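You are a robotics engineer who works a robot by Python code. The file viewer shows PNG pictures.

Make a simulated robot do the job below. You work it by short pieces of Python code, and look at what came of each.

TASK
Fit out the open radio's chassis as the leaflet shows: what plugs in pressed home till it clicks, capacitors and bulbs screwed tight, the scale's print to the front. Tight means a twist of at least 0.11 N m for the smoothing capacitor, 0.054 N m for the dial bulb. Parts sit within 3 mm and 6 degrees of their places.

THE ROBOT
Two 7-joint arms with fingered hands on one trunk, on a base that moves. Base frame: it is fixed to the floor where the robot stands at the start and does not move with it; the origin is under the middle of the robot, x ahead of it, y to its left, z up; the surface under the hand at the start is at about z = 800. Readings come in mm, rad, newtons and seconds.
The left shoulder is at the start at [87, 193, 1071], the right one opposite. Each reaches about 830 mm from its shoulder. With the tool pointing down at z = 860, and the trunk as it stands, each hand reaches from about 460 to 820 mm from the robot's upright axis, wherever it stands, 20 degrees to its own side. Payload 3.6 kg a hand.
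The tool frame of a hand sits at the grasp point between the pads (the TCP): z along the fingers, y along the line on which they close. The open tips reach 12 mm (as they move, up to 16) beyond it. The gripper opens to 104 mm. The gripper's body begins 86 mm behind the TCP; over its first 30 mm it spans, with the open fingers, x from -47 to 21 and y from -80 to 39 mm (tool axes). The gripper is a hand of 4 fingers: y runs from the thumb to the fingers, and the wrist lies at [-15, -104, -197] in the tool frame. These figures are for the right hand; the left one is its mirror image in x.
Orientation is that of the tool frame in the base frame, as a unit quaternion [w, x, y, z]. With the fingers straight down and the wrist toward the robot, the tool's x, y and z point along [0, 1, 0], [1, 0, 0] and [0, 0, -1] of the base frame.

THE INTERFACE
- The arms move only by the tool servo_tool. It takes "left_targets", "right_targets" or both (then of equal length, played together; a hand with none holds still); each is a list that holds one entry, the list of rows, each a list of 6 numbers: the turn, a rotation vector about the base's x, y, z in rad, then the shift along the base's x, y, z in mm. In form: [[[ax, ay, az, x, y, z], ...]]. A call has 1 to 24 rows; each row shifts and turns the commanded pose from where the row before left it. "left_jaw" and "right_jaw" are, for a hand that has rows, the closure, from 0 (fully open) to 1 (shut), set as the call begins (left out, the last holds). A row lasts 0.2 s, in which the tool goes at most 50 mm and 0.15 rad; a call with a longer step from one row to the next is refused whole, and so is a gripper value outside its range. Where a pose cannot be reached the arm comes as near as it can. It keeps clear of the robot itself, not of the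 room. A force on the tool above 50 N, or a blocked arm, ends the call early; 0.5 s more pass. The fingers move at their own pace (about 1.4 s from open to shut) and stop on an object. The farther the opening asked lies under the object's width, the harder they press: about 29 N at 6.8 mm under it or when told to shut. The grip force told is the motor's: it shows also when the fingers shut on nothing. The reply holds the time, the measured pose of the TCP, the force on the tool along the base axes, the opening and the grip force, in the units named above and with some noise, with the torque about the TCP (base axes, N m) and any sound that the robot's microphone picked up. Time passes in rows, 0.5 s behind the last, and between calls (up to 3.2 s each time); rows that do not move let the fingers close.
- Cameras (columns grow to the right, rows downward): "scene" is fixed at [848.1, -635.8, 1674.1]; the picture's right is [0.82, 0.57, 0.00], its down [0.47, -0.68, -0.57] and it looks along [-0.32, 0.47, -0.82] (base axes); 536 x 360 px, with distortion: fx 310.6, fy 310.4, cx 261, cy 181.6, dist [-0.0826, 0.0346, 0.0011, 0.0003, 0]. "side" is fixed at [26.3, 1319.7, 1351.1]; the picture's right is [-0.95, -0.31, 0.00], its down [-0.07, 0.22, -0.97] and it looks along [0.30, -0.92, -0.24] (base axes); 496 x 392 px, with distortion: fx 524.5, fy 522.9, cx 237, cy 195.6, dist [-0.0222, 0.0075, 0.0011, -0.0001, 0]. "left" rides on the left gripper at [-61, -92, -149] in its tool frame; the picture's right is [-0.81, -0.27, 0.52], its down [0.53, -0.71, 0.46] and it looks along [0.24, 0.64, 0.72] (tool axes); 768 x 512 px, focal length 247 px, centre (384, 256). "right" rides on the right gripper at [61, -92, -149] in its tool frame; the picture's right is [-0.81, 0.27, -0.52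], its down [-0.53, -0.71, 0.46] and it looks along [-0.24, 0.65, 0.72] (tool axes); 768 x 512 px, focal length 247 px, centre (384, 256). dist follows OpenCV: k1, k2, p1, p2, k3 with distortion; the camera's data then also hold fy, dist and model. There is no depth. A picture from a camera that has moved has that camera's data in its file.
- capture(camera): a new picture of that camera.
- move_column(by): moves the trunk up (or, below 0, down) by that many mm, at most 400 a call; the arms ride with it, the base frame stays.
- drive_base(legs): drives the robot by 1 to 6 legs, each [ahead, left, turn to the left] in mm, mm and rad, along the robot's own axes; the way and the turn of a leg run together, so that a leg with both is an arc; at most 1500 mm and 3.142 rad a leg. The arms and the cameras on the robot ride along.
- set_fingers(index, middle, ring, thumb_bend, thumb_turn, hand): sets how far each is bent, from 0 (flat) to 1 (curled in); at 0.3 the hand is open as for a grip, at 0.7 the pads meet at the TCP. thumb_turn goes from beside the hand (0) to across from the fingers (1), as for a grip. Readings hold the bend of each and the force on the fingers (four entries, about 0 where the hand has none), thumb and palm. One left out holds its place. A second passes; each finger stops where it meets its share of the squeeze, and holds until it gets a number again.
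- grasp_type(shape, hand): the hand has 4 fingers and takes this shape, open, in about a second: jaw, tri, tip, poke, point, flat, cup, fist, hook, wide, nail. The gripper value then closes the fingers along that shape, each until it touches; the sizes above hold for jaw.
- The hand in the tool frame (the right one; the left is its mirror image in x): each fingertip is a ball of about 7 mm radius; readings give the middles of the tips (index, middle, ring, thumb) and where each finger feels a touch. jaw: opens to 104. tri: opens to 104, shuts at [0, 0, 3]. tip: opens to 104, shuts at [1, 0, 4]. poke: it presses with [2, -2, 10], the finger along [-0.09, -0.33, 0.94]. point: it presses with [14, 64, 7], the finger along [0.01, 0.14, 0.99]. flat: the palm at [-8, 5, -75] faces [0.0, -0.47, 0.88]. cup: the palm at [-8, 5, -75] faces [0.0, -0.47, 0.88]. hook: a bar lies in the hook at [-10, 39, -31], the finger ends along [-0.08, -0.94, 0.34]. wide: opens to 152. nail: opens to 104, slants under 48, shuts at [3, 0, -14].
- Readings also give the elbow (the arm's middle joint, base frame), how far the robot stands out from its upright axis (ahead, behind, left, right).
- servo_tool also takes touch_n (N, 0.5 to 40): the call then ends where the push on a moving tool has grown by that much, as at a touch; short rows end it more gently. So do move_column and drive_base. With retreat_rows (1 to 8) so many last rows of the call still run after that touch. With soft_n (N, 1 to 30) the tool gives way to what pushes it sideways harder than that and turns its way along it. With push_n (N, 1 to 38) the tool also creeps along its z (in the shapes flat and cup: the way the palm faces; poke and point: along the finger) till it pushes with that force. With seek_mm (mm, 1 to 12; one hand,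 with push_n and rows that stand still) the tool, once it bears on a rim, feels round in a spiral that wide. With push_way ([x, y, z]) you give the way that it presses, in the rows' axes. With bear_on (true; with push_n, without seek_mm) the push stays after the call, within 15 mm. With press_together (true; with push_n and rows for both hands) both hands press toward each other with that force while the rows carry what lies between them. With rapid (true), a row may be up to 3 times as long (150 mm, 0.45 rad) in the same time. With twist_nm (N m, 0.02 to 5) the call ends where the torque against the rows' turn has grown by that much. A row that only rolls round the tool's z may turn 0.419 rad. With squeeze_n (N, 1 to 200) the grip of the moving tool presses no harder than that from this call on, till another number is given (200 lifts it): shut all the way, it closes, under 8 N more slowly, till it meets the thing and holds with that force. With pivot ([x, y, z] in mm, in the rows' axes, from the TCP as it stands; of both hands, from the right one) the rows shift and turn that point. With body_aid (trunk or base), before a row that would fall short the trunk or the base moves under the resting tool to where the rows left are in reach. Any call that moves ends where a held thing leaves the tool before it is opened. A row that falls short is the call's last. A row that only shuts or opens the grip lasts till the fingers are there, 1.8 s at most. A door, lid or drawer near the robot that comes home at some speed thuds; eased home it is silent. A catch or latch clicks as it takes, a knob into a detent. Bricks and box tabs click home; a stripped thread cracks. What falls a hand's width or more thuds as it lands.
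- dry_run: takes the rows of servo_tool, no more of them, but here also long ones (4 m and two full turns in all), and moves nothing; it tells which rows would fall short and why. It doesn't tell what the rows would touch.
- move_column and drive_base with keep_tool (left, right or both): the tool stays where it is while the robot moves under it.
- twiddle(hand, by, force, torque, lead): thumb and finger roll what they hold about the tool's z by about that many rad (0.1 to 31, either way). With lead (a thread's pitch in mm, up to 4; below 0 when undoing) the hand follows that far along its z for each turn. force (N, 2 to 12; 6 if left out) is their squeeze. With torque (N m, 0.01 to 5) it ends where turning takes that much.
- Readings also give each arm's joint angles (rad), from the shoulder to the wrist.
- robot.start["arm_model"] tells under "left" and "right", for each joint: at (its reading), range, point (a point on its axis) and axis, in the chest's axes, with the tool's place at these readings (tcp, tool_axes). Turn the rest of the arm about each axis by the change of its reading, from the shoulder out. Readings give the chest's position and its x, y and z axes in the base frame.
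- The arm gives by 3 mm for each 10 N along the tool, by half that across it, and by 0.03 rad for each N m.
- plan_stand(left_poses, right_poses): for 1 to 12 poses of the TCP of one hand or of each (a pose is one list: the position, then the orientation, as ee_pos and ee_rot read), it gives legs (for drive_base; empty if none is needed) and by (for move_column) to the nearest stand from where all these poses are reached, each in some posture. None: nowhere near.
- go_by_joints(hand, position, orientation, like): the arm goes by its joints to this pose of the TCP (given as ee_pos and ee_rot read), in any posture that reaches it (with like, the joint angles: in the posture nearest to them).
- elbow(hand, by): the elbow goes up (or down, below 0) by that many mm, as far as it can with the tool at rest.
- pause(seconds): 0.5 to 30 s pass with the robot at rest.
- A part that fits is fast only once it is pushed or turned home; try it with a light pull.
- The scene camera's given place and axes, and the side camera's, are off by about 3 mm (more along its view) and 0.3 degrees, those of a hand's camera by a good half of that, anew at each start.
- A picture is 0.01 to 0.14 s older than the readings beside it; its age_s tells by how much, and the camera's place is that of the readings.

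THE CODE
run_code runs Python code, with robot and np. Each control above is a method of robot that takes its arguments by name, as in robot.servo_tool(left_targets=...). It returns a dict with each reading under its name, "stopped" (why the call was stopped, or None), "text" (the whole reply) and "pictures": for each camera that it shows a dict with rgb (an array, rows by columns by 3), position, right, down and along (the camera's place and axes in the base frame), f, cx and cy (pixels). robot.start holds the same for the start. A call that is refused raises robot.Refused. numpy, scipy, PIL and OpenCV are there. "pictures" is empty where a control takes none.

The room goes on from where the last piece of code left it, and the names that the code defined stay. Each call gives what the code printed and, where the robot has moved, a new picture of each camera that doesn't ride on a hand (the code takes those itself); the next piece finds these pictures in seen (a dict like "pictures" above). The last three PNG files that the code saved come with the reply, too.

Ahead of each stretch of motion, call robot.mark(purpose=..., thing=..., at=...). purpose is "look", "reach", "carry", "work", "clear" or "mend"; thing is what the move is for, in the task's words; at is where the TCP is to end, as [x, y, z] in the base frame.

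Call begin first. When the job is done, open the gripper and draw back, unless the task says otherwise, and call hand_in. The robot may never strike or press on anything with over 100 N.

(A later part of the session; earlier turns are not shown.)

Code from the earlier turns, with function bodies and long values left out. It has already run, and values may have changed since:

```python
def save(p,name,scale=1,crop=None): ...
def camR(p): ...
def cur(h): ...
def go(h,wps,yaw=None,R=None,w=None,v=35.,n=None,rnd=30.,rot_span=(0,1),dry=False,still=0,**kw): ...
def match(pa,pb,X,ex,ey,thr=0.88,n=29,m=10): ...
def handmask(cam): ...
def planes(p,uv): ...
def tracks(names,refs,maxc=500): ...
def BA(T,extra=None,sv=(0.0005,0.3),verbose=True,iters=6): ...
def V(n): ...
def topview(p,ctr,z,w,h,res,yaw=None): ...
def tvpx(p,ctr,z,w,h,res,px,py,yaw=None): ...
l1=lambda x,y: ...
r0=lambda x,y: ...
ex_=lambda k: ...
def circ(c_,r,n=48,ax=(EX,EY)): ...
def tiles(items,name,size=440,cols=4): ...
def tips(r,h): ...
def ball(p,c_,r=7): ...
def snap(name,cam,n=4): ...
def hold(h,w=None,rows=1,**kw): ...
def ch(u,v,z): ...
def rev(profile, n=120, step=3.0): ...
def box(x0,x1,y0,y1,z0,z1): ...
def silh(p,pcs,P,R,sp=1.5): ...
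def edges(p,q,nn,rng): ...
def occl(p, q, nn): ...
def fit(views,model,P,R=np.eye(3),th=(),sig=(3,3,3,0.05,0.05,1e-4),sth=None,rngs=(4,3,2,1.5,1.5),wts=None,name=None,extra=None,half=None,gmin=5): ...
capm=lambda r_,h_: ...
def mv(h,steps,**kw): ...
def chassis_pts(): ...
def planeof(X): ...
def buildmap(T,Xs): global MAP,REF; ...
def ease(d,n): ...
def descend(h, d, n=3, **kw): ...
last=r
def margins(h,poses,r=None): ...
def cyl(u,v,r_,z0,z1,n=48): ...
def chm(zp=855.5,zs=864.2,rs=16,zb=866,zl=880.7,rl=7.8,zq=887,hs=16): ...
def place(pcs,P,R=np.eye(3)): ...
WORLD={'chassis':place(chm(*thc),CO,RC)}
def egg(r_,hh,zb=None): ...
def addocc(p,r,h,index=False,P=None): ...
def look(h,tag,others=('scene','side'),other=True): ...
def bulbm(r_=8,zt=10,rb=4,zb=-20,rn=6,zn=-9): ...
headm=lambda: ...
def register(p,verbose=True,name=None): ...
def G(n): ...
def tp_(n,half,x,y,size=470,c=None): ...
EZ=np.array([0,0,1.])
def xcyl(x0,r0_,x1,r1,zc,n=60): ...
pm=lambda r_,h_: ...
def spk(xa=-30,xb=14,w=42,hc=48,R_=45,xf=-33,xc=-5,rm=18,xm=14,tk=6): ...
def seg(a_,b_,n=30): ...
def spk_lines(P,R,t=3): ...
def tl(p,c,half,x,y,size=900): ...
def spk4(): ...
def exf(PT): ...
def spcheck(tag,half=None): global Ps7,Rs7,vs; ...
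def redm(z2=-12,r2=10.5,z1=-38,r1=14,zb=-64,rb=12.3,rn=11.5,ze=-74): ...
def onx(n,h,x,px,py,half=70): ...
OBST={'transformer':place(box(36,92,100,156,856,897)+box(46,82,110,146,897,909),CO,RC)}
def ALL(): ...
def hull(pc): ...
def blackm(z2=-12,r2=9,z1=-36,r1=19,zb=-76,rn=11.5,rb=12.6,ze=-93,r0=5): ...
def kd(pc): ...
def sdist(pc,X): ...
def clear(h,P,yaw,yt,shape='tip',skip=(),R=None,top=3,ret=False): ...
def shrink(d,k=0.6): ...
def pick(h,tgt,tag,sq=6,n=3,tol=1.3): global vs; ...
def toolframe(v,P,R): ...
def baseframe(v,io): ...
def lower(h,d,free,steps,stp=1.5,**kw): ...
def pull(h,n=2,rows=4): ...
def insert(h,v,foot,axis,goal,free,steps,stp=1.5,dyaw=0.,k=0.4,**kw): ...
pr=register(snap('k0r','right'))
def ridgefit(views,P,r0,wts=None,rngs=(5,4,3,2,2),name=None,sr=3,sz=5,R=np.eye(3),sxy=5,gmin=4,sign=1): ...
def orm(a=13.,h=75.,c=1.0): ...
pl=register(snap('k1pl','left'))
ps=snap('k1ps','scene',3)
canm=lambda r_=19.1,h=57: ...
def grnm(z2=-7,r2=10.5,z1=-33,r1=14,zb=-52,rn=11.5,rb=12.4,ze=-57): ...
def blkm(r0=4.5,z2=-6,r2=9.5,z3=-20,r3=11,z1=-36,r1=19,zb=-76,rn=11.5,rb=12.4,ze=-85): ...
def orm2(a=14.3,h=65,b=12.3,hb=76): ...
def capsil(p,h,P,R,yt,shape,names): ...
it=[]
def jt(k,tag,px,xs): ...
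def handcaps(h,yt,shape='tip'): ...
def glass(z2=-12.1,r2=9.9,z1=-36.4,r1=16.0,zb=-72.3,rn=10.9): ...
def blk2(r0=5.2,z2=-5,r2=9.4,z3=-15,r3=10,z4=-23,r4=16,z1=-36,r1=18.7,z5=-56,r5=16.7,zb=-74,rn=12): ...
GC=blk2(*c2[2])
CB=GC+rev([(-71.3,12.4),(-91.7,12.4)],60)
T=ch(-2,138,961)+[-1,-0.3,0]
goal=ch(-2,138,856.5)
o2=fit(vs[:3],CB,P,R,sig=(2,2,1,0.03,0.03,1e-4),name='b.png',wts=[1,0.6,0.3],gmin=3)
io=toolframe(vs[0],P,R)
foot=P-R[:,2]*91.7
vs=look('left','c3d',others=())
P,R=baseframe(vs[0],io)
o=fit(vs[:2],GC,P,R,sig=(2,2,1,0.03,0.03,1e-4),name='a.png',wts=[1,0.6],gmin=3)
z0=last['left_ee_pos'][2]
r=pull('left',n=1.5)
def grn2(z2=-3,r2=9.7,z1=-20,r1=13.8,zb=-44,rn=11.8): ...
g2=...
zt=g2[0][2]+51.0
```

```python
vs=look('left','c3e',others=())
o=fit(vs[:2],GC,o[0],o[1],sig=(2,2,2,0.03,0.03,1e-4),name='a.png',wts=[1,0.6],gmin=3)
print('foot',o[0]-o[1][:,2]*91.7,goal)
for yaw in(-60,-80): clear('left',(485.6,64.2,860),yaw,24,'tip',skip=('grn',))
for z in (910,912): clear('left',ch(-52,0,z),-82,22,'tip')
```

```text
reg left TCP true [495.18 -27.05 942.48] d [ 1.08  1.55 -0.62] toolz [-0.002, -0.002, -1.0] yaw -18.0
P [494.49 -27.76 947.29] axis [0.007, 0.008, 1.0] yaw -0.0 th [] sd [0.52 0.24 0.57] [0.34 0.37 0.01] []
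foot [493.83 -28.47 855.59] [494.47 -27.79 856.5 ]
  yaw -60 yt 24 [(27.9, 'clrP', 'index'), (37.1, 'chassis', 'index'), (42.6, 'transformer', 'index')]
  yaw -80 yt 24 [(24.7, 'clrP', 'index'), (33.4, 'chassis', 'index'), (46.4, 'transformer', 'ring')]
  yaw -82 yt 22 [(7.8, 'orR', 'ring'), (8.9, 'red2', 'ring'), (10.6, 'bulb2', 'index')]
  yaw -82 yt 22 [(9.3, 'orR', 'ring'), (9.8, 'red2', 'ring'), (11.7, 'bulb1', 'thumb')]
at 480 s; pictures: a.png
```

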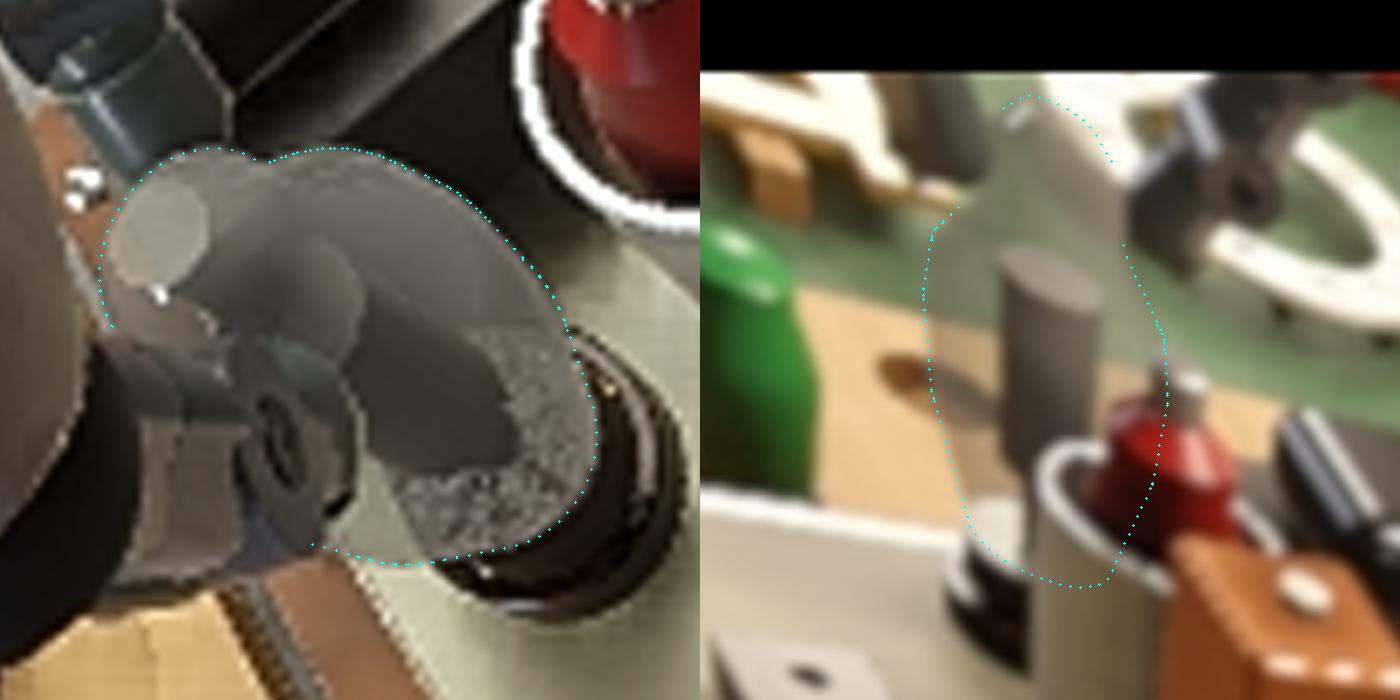

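```python
robot.mark(purpose='clear',thing='clear valve',at=[494,-28,975])
r=hold('left',w=34)
robot.mark(purpose='reach',thing='green valve',at=[485.6,64.2,860])
P,_=cur('left')
r=go('left',[P+[0,0,36],(484.5,63.5,975),(484.5,63.5,884)],yaw=-68,rnd=28,v=24,rot_span=(0.12,0.8))
vs=look('left','g1a',others=('scene',),other=False)
GG=grn2(*g2[2])
g3=fit([vs[0],G('o1ah'),G('y1ah'),G('r2ah')],GG,g2[0],sig=(2,2,0.5,0.003,0.003,1e-4),name='a.png',wts=[1,0.5,0.5,0.5])
print(g3[0]-vs[0]['tcp'],r['left_fingertips'])
```

```text
left pos [494.1, -28.7, 943.3] yaw -18.0 z [-0.003, 0.0, -1.0] F [-0.2, -0.8, 0.6] M [0.01, 0.01, 0.0] w 35.3 g 0.0 ff [0.0, 0.0, 0.0, 0.0, 0.0, 0.1]
t 481.6 stopped: None | left joints allow a turn about the tool's z of: [2.269, -2.793]
left pos [484.3, 63.5, 883.6] yaw -68.0 z [0.002, 0.002, -1.0] F [0.2, -0.3, -0.9] M [-0.02, -0.01, 0.0] w 34.9 g 0.0 ff [0.0, 0.0, 0.0, 0.1, 0.0, 0.1]
t 484.8 stopped: None | left joints allow a turn about the tool's z of: [2.269, -3.665]
reg left TCP true [485.44  63.96 883.32] d [ 1.14  0.46 -0.28] toolz [0.003, 0.001, -1.0] yaw -68.1
P [485.45  64.23 868.49] axis [-0.001, 0.001, 1.0] yaw 0.0 th [] sd [0.11 0.09 0.18] [0.15 0.16 0.01] []
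[  0.     0.27 -14.83] [[0.0, 24.5, 4.3], [9.7, -3.9, -47.4], [25.3, -7.7, -55.9], [-0.2, -25.0, 3.1]]
at 485 s; pictures: scene, side, a.png
```

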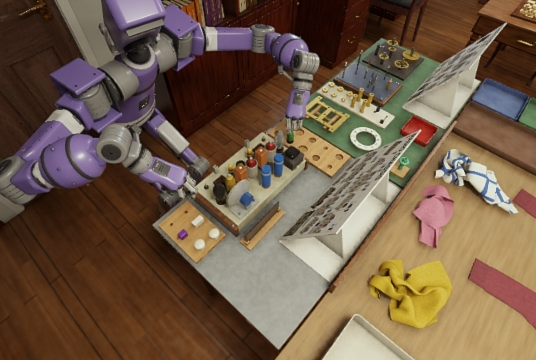

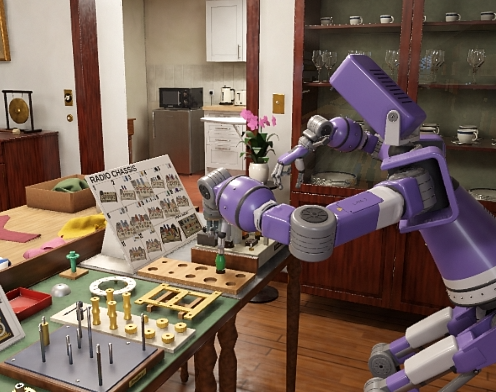

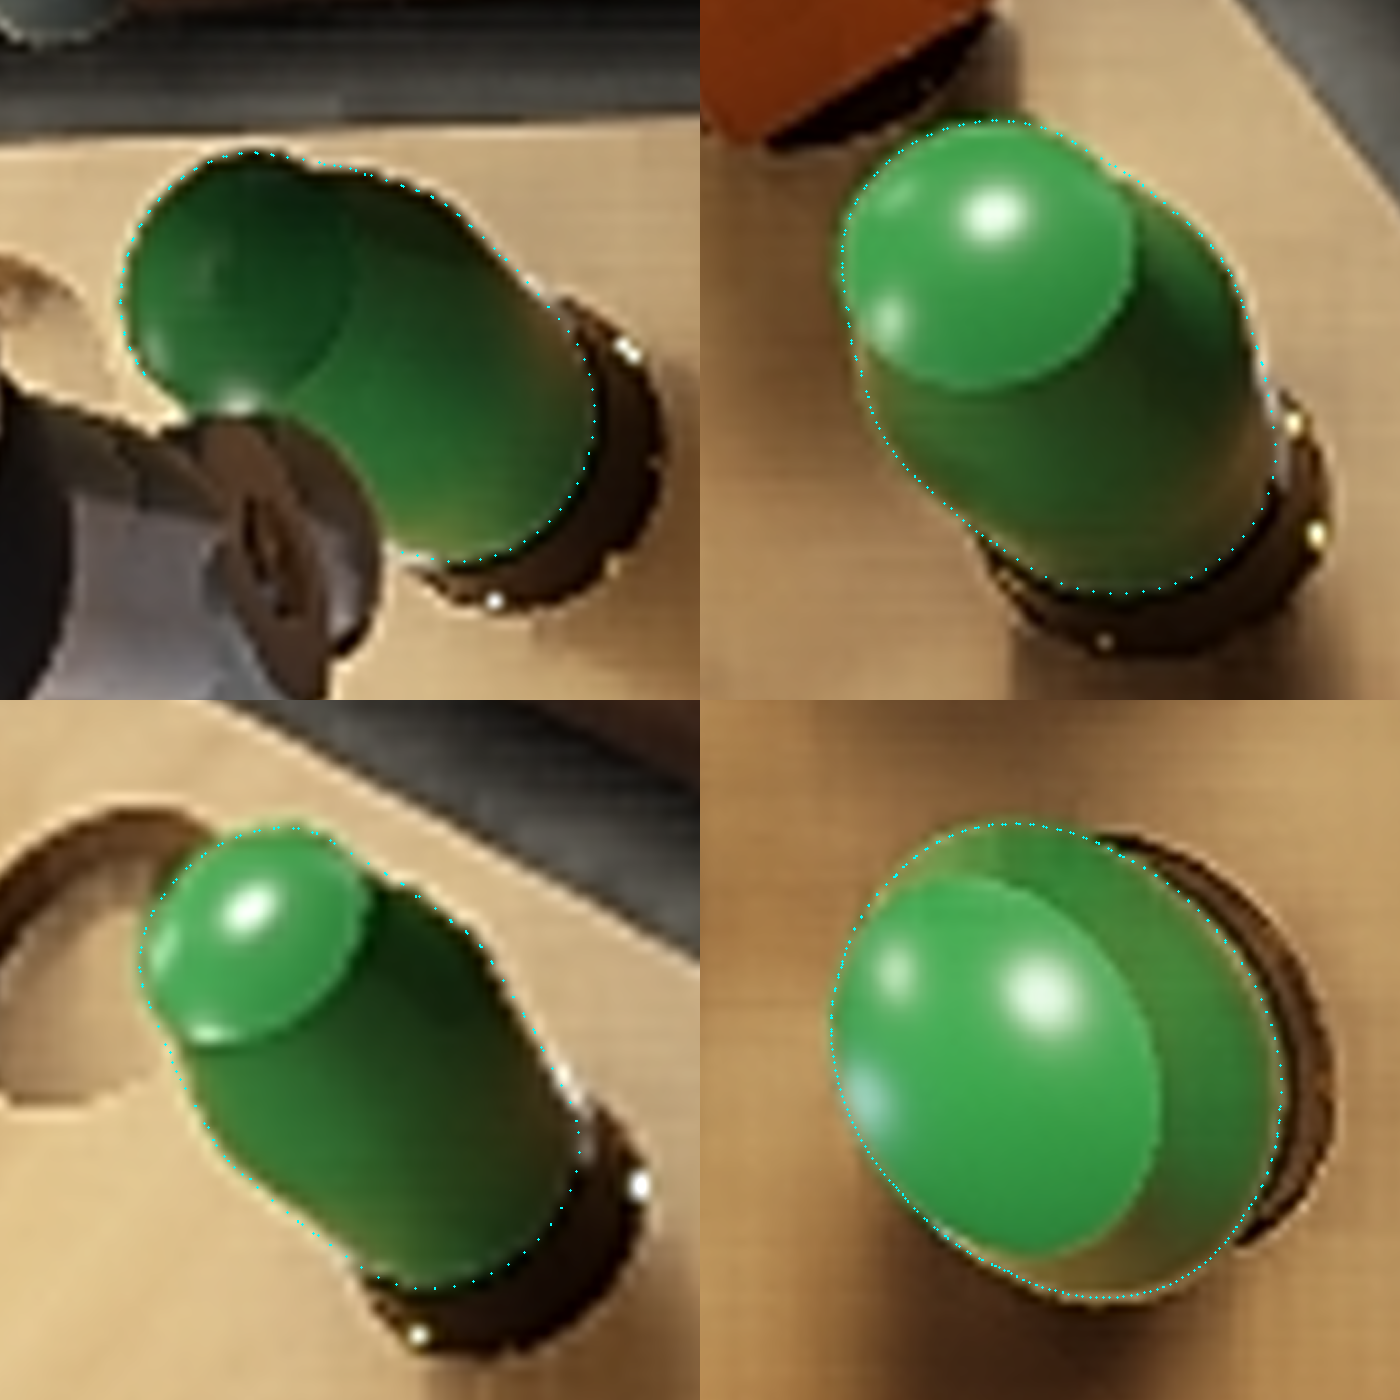

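```python
r=pick('left',(485.5,64.2,860.0),'g1b',sq=6,tol=1.4)
o=fit([vs[0]],GG,g3[0],np.eye(3),sig=(1.5,1.5,0.3,0.03,0.03,1e-4),name='a.png',gmin=3)
io=toolframe(vs[0],o[0],o[1]); print(io[0])
assert 18<r['left_width']<27 and o[1][2,2]>0.997 and r['left_finger forces'][0]>3
del OBST['grn']
robot.mark(purpose='carry',thing='green valve',at=[float(x) for x in ch(-52,0,911)])
P,_=cur('left'); T=ch(-52,0,931)+[-1,-0.8,0]
r=go('left',[P+[0,0,50],(462,50,978),(T[0],T[1],982),T],yaw=-82,rnd=30,v=25)
vs=look('left','g1c')
P,R=baseframe(vs[0],io); print(P,R[:,2],P-R[:,2]*63.1)
goal=ch(-52,0,856.5)
o2=fit(vs[:3],GG,P,R,sig=(2,2,1,0.03,0.03,1e-4),name='b.png',wts=[1,0.8,0.3],gmin=3); print('foot',o2[0]-o2[1][:,2]*63.1,goal)
```

```text
left pos [485.3, 64.0, 860.1] yaw -68.0 z [0.002, 0.0, -1.0] F [0.6, 0.7, -0.9] M [0.03, 0.05, 0.04] w 34.9 g 0.1 ff [0.0, 0.1, 0.0, 0.1, 0.1, 0.0]
t 485.9 stopped: None | left joints allow a turn about the tool's z of: [2.269, -3.491]
reg left TCP true [485.14  64.98 859.97] d [-0.16  0.98 -0.13] toolz [0.002, 0.001, -1.0] yaw -68.1
left over [ 0.36 -0.78  0.03]
left pos [485.5, 63.8, 860.4] yaw -68.0 z [0.002, 0.0, -1.0] F [-0.3, -0.9, -0.6] M [-0.02, 0.0, -0.04] w 23.1 g 5.7 ff [4.8, 0.1, 0.0, 0.1, 4.7, 0.0]
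t 487.4 stopped: None | left joints allow a turn about the tool's z of: [2.269, -3.491]
[[0.1, 17.3, 3.5], [7.8, -4.2, -52.4], [24.3, -7.0, -61.3], [0.3, -16.8, 2.3]]
reg left TCP true [485.53  64.43 860.11] d [ 0.03  0.63 -0.29] toolz [0.002, 0.001, -1.0] yaw -68.1
P [484.6   64.24 868.41] axis [-0.018, -0.007, 1.0] yaw -0.0 th [] sd [0.34 0.29 0.29] [0.58 0.59 0.01] []
[-0.91 -0.17 -8.3 ]
left pos [426.4, -158.5, 930.0] yaw -81.7 z [-0.002, -0.002, -1.0] F [-0.3, 0.4, -1.4] M [0.01, -0.01, 0.02] w 22.9 g 5.8 ff [4.3, 0.1, 0.1, 0.0, 4.3, 0.0]
t 491.9 stopped: None | left joints allow a turn about the tool's z of: [2.443, -3.665]
reg left TCP true [ 427.58 -158.02  931.27] d [1.18 0.48 1.27] toolz [-0.004, -0.002, -1.0] yaw -82.0
[ 426.69 -157.96  939.57] [-0.01 -0.    1.  ] [ 427.5  -157.92  876.48]
P [ 427.51 -159.62  937.63] axis [-0.02, -0.023, 1.0] yaw -14.0 th [] sd [0.3  0.32 0.26] [0.63 0.57 0.01] []
foot [ 428.77 -158.18  874.56] [ 428.1  -158.71  856.5 ]
at 492 s; pictures: scene, side, a.png, b.png
```

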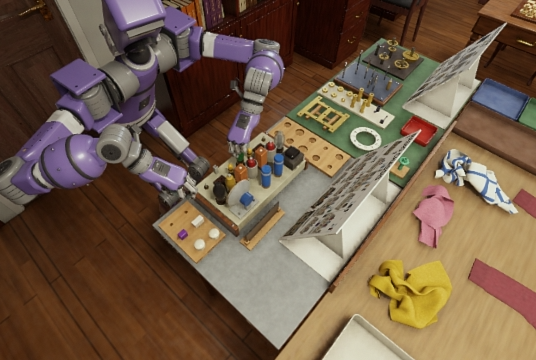

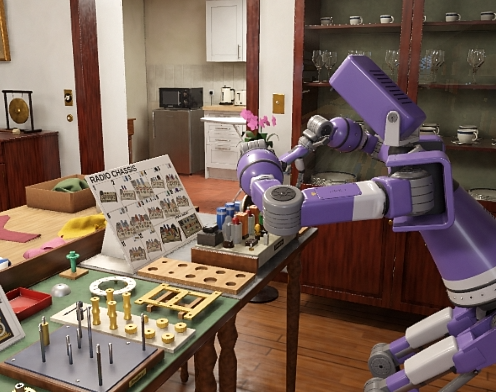

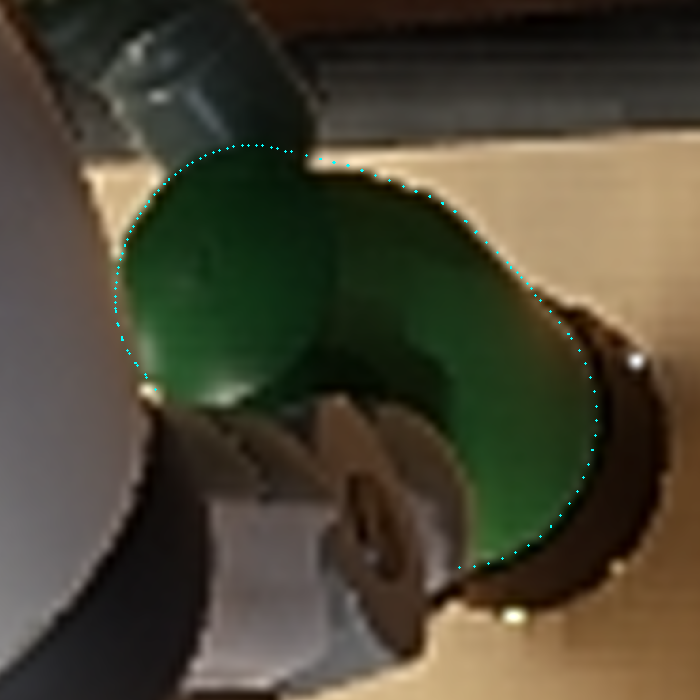

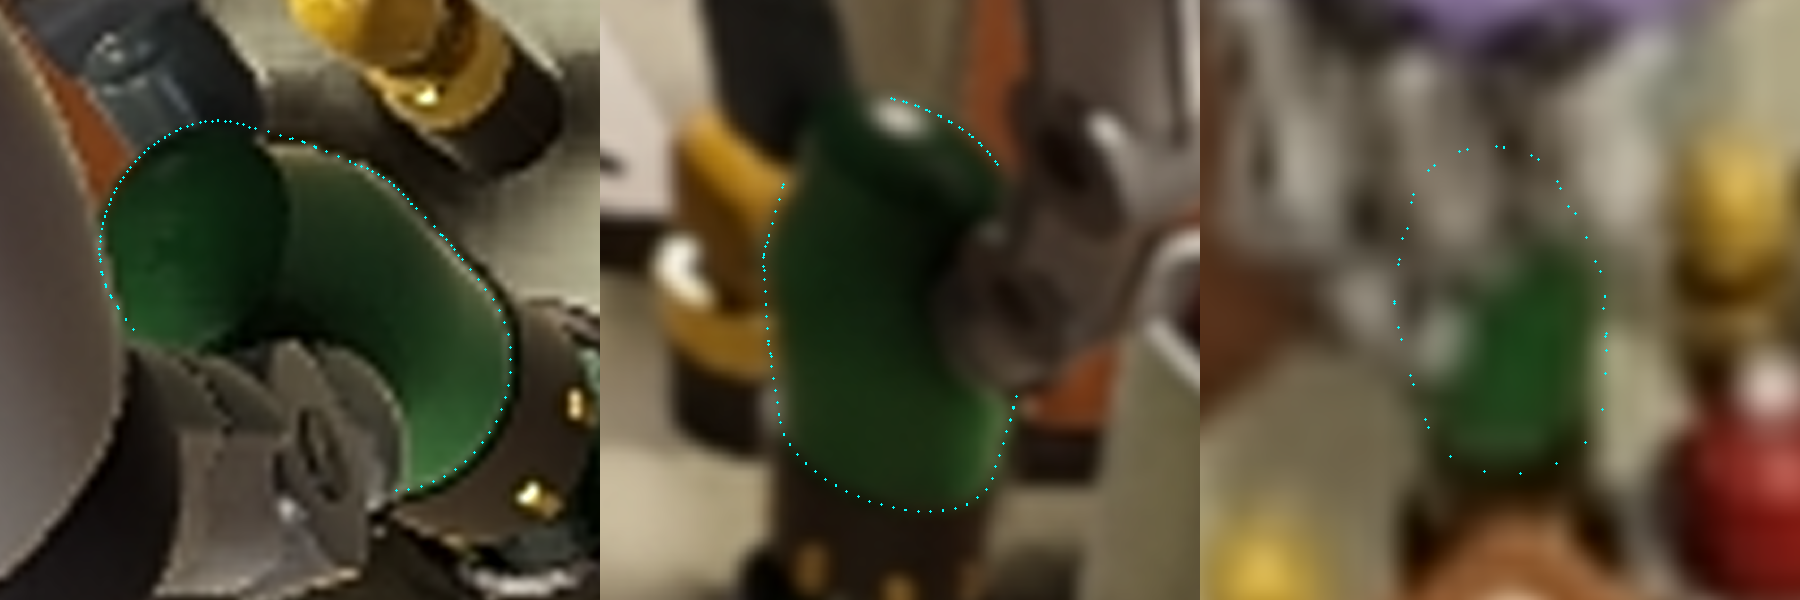

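```python
GBs=GG+rev([(-43.5,12.4),(-63.1,12.4)],60)
o3=fit(vs[:2],GBs,o2[0],o2[1],sig=(2,2,1.5,0.03,0.03,1e-4),name='b.png',wts=[1,0.8],gmin=3); print('foot',o3[0]-o3[1][:,2]*63.1,goal)
c=ch(-52,0,868)
tiles([(p,c,30*p['f']/((c-p['position'])@camR(p)[2]),np.vstack([circ(ch(-52,0,864.8),16.3),circ(ch(-52,0,864.8),13.2),circ(o3[0]-o3[1][:,2]*63.1,12.4)])) for p in vs[:2]],'a.png',800,2)
```

```text
P [ 427.76 -159.94  937.28] axis [-0.016, -0.028, 0.999] yaw -14.0 th [] sd [0.24 0.25 0.24] [0.37 0.37 0.01] []
foot [ 428.78 -158.18  874.22] [ 428.1  -158.71  856.5 ]
at 492 s; pictures: b.png, a.png
```

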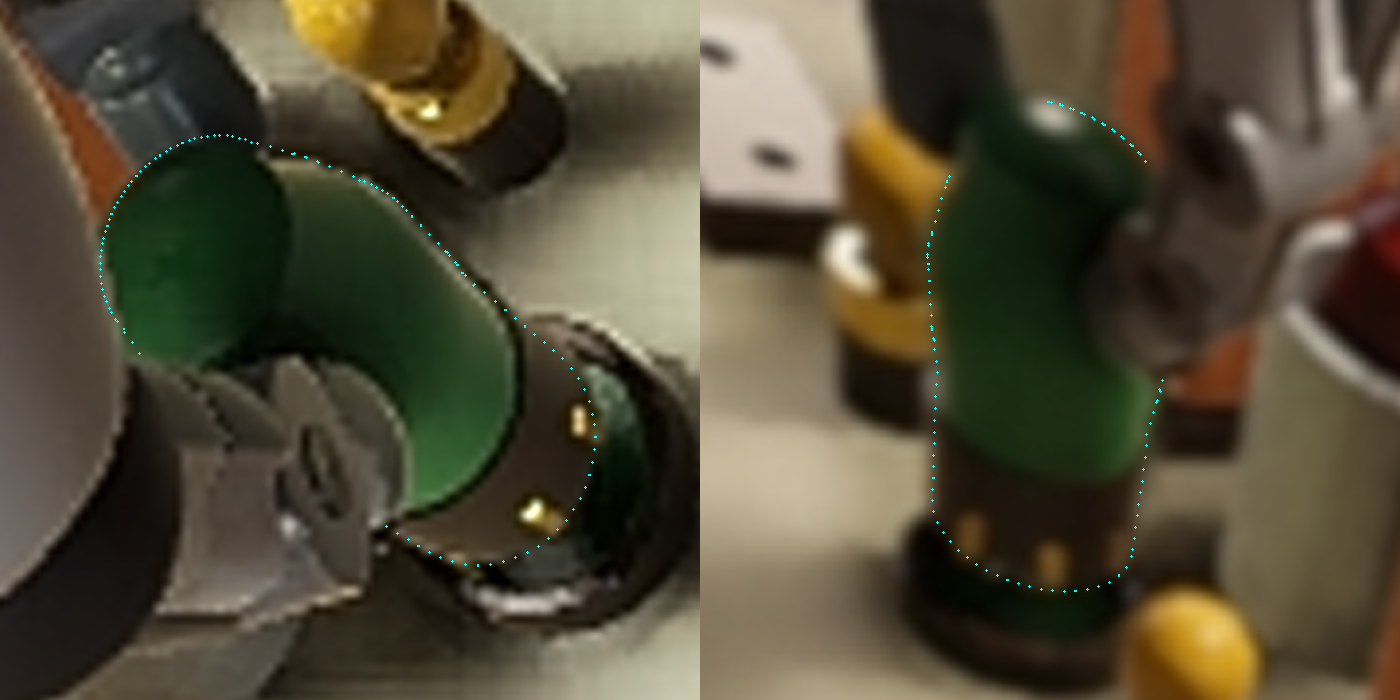

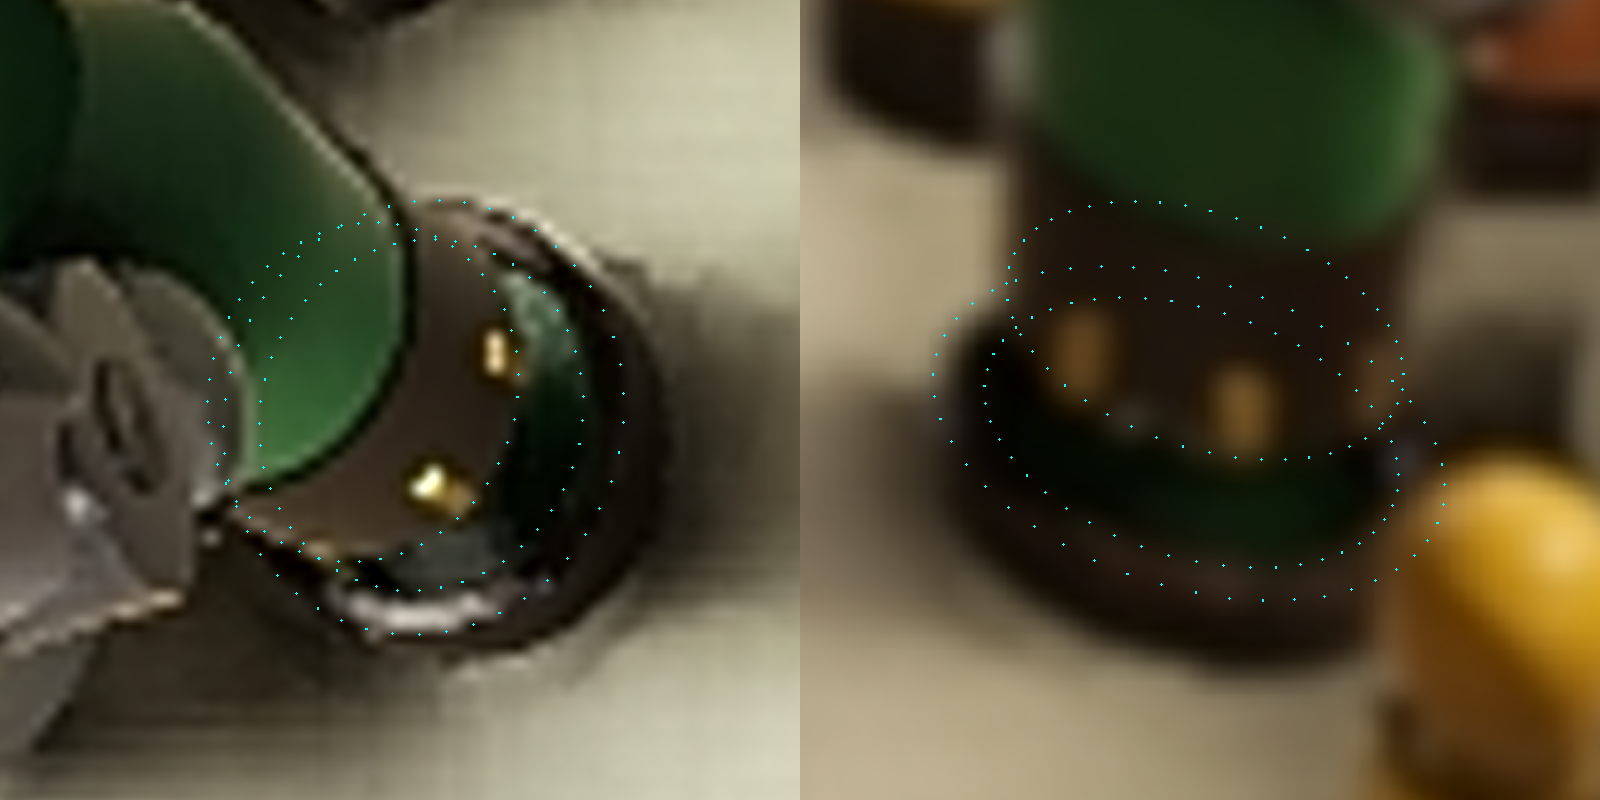

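```python
robot.mark(purpose='work',thing='green valve',at=[float(x) for x in ch(-52,0,912)])
P,R,th=o3; io=toolframe(vs[0],P,R); z0=last['left_ee_pos'][2]
r=mv('left',[(-0.15,-0.25,-2.2),(0,0,-2.8),(0,0,-2.2)]+[(0,0,-1.5)]*12,touch_n=3.5)
print('sank',z0-r['left_ee_pos'][2])
vs=look('left','g1d',others=())
P,R=baseframe(vs[0],io)
o=fit(vs[:2],GG,P,R,sig=(2,2,1,0.03,0.03,1e-4),name='a.png',wts=[1,0.8],gmin=3)
print('foot',o[0]-o[1][:,2]*63.1,goal)
```

```text
left pos [426.4, -159.3, 911.5] yaw -81.7 z [-0.002, -0.002, -1.0] F [-0.2, 3.0, -0.4] M [0.03, 0.02, -0.03] w 23.1 g 5.4 ff [3.9, 0.0, 0.0, 0.1, 5.8, 0.1]
t 495.2 stopped: stopped in row 14 (left hand): the force on the tool changed by as much as was asked; the commanded pose now lies on the row's line, as far along as the tool got | left joints allow a turn about the tool's z of: [2.443, -3.665] / heard: snap / stopped in row 14 (left hand): the force on the tool changed by as much as was asked; the commanded pose now lies on the row's line, as far along as the tool got
sank 18.5
reg left TCP true [ 427.72 -158.29  911.5 ] d [1.32 1.01 0.  ] toolz [-0.004, -0.001, -1.0] yaw -82.0
P [ 427.98 -159.79  917.61] axis [-0.017, -0.031, 0.999] yaw -14.0 th [] sd [0.34 0.32 0.31] [0.62 0.67 0.01] []
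foot [ 429.03 -157.85  854.55] [ 428.1  -158.71  856.5 ]
at 495 s; pictures: scene, side, a.png
```

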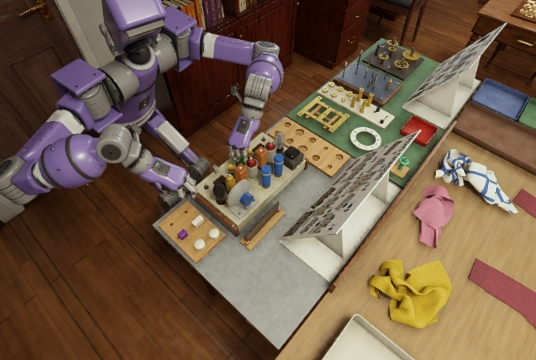

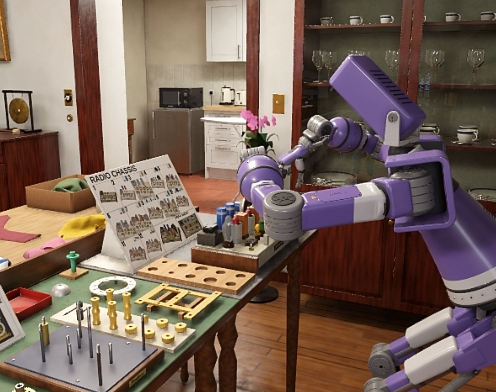

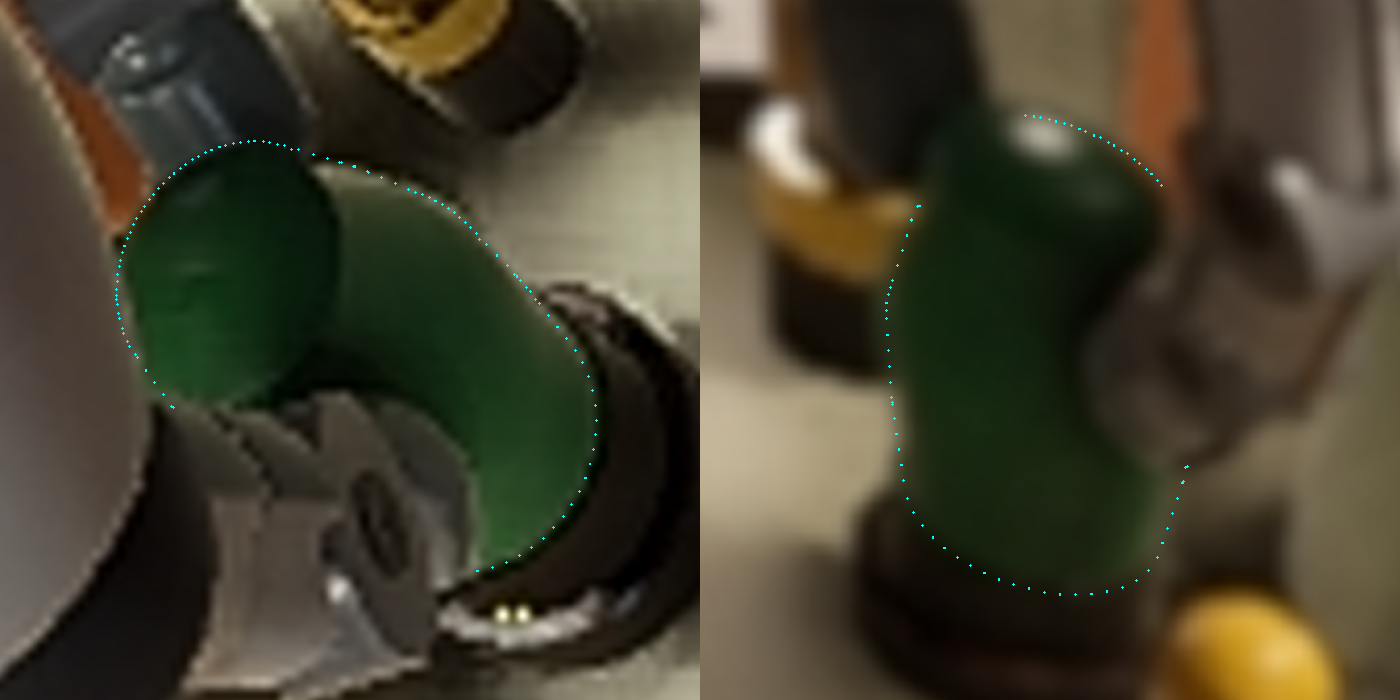

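```python
z0=last['left_ee_pos'][2]; r=pull('left',n=1.5)
assert r['left_ee_pos'][2]-z0<3.5 and r['left_ft_force'][2]<-0.6
WORLD['grnP']=place(GG+rev([(-43.5,12.4),(-55,12.4)],60),ch(-52,0,919.5))
robot.mark(purpose='clear',thing='green valve',at=[420,120,950])
r=hold('left',w=32)
P,_=cur('left')
r=go('left',[P+[0,0,58],(415,40,972),(420,120,950)],yaw=-35,rnd=28,v=30,rot_span=(0.25,1))
pl=register(snap('w0l','left')); pr=register(snap('w0r','right')); ps=snap('w0s','scene',4)
it=[]
VW=[pr,G('k0r'),G('b1ah'),G('b2ah'),G('k3ch'),G('y1ch'),ps,G('g1ch')]
for p in VW:
    c=np.array([465,-415,825.]); d=(c-p['position'])@camR(p)[2]; print(p['position'],d)
    it.append((p,c,75*p['f']/max(d,80),None))
tiles(it,'a.png',500,4); save(pl,'b.png',2)
```

```text
left pos [426.8, -158.9, 914.2] yaw -81.7 z [-0.002, -0.002, -1.0] F [-0.9, 1.5, 0.8] M [0.01, 0.01, -0.02] w 19.8 g 3.2 ff [1.5, 0.0, 0.0, 0.1, 2.7, 0.1]
t 496.5 stopped: None | left joints allow a turn about the tool's z of: [2.443, -3.665]
rose 2.7 mm, force z 0.8
Traceback (most recent call last):
  File "code140", line 2, in <module>
    assert r['left_ee_pos'][2]-z0<3.5 and r['left_ft_force'][2]<-0.6
           ^^^^^^^^^^^^^^^^^^^^^^^^^^^^^^^^^^^^^^^^^^^^^^^^^^^^^^^^^
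AssertionError
at 496 s; pictures: scene, side
```

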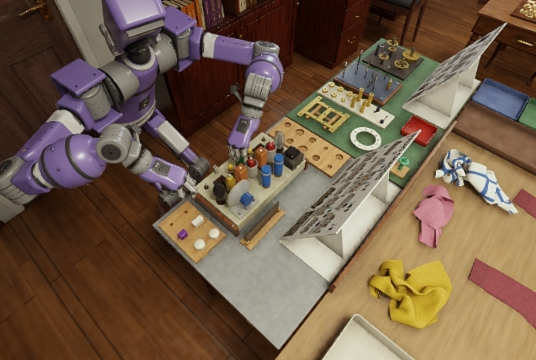

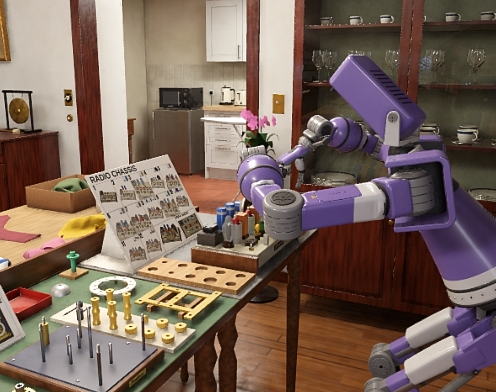

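```python
vs=look('left','g1e',others=())
o1=fit(vs[:2],GG,o[0],o[1],sig=(2,2,2,0.03,0.03,1e-4),name='a.png',wts=[1,0.8],gmin=3)
print('foot',o1[0]-o1[1][:,2]*63.1,goal)
c=ch(-52,0,875)
tiles([(p,c,30*p['f']/((c-p['position'])@camR(p)[2]),None) for p in [G('g1dh'),vs[0],G('g1do'),vs[1]]],'b.png',600,2)
```

```text
reg left TCP true [ 427.29 -158.83  913.77] d [ 0.49  0.07 -0.43] toolz [-0.005, -0.002, -1.0] yaw -82.0
P [ 427.93 -160.11  917.75] axis [-0.015, -0.038, 0.999] yaw -14.0 th [] sd [0.3  0.31 0.29] [0.66 0.61 0.01] []
foot [ 428.85 -157.69  854.71] [ 428.1  -158.71  856.5 ]
at 496 s; pictures: a.png, b.png
```

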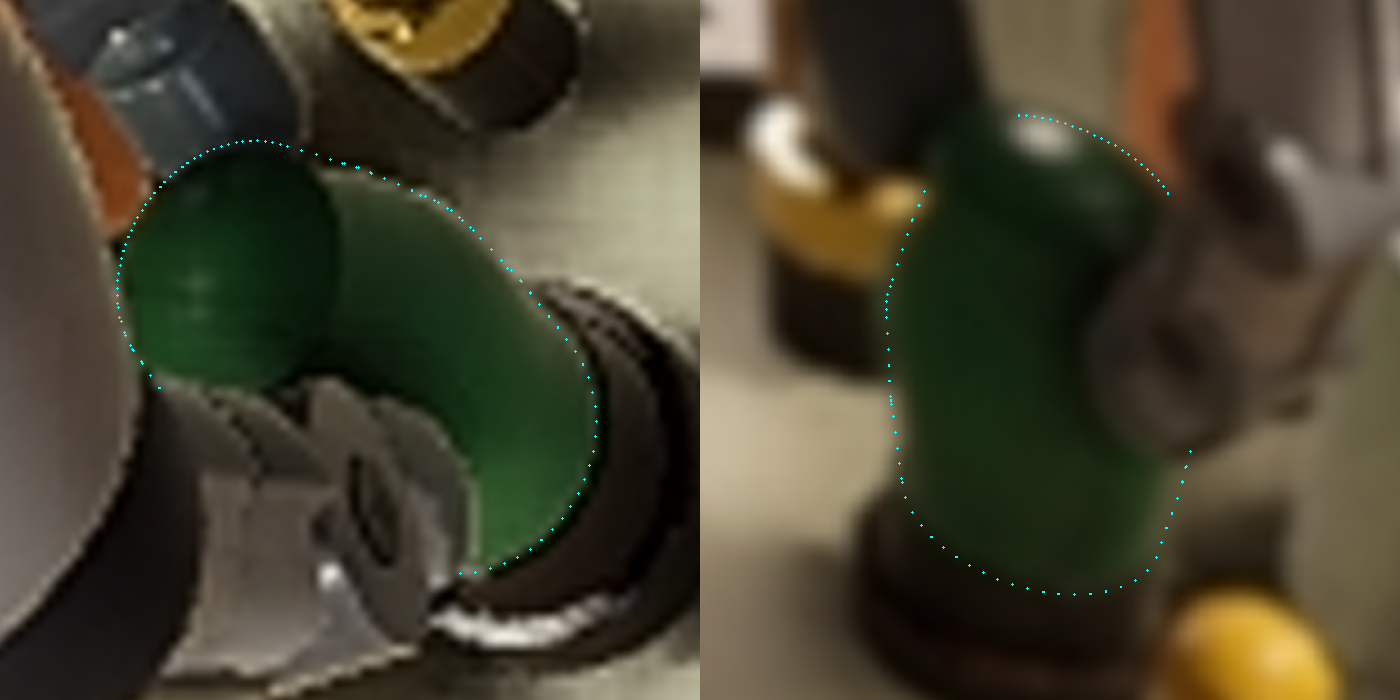

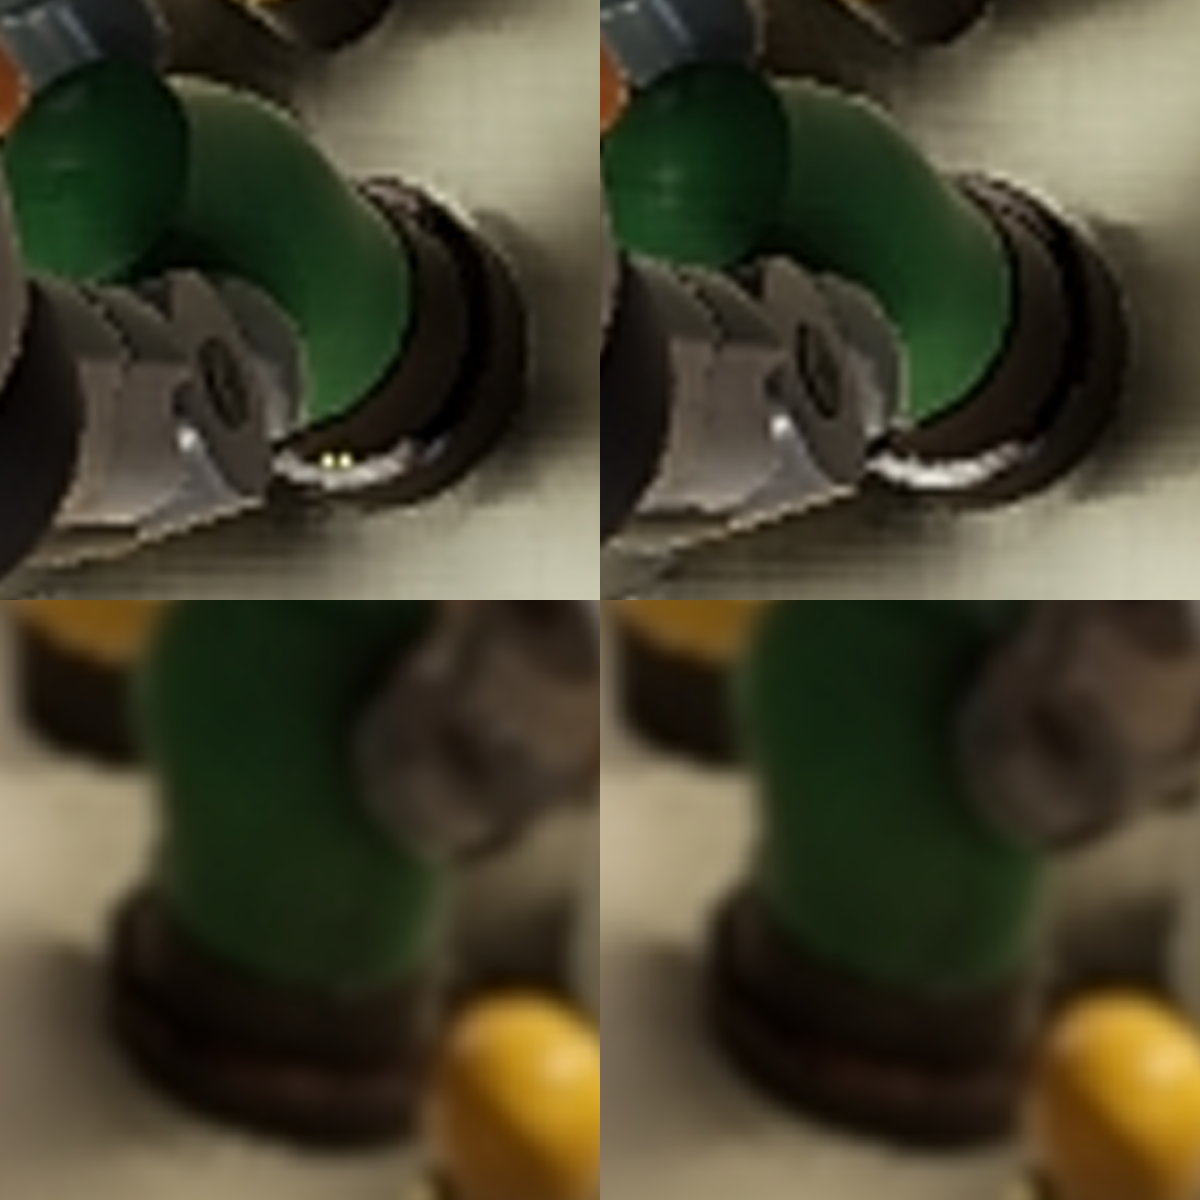

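```python
WORLD['grnP']=place(GG+rev([(-43.5,12.4),(-55,12.4)],60),ch(-52,0,919.5))
robot.mark(purpose='clear',thing='green valve',at=[420,120,950])
r=hold('left',w=31)
P,_=cur('left')
r=go('left',[P+[0,0,58],(415,40,972),(420,120,950)],yaw=-35,rnd=28,v=30,rot_span=(0.25,1))
pl=register(snap('w0l','left')); pr=register(snap('w0r','right')); ps=snap('w0s','scene',4)
it=[]
VW=[pr,G('k0r'),G('b1ah'),G('b2ah'),G('k3ch'),G('y1ch'),ps,G('g1ch')]
for p in VW:
    c=np.array([465,-415,825.]); d=(c-p['position'])@camR(p)[2]; print(p['position'],d)
    it.append((p,c,75*p['f']/max(d,80),None))
tiles(it,'a.png',500,4); save(pl,'b.png',2)
```

```text
left pos [427.1, -159.1, 913.7] yaw -81.7 z [-0.002, -0.002, -1.0] F [0.0, 0.7, -0.2] M [0.03, -0.01, -0.03] w 30.7 g 0.1 ff [0.1, 0.1, 0.0, 0.0, 0.1, 0.0]
t 497.9 stopped: None | left joints allow a turn about the tool's z of: [2.443, -3.665]
left pos [419.4, 119.4, 950.4] yaw -35.3 z [-0.003, -0.004, -1.0] F [-0.5, -0.9, -0.1] M [-0.02, 0.04, 0.03] w 30.3 g 0.1 ff [0.0, 0.0, 0.0, 0.0, 0.0, 0.0]
t 501.4 stopped: None | left joints allow a turn about the tool's z of: [2.967, -2.967]
reg left TCP true [419.93 120.53 949.71] d [ 0.53  1.13 -0.69] toolz [-0.001, -0.004, -1.0] yaw -35.5
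reg right TCP true [ 400.49 -391.15  965.67] d [-0.81  0.55 -0.63] toolz [0.009, 0.003, -1.0] yaw 24.9
[ 289.42 -375.93 1113.46] 327.0102210062851
[ 289.65 -375.25 1121.91] 335.88699178378215
[ 274.12 -343.78 1010.35] 271.6391049205049
[ 267.23 -399.29 1007.31] 268.0938683100876
[ 352.74 -300.92 1113.47] 301.4852307676731
[ 356.97 -250.45 1102.01] 304.61734213585004
[ 848.98 -636.19 1682.1 ] 934.4010663934882
[ 354.92  -75.83 1080.45] 426.3370269047086
at 501 s; pictures: scene, side, a.png, b.png
```

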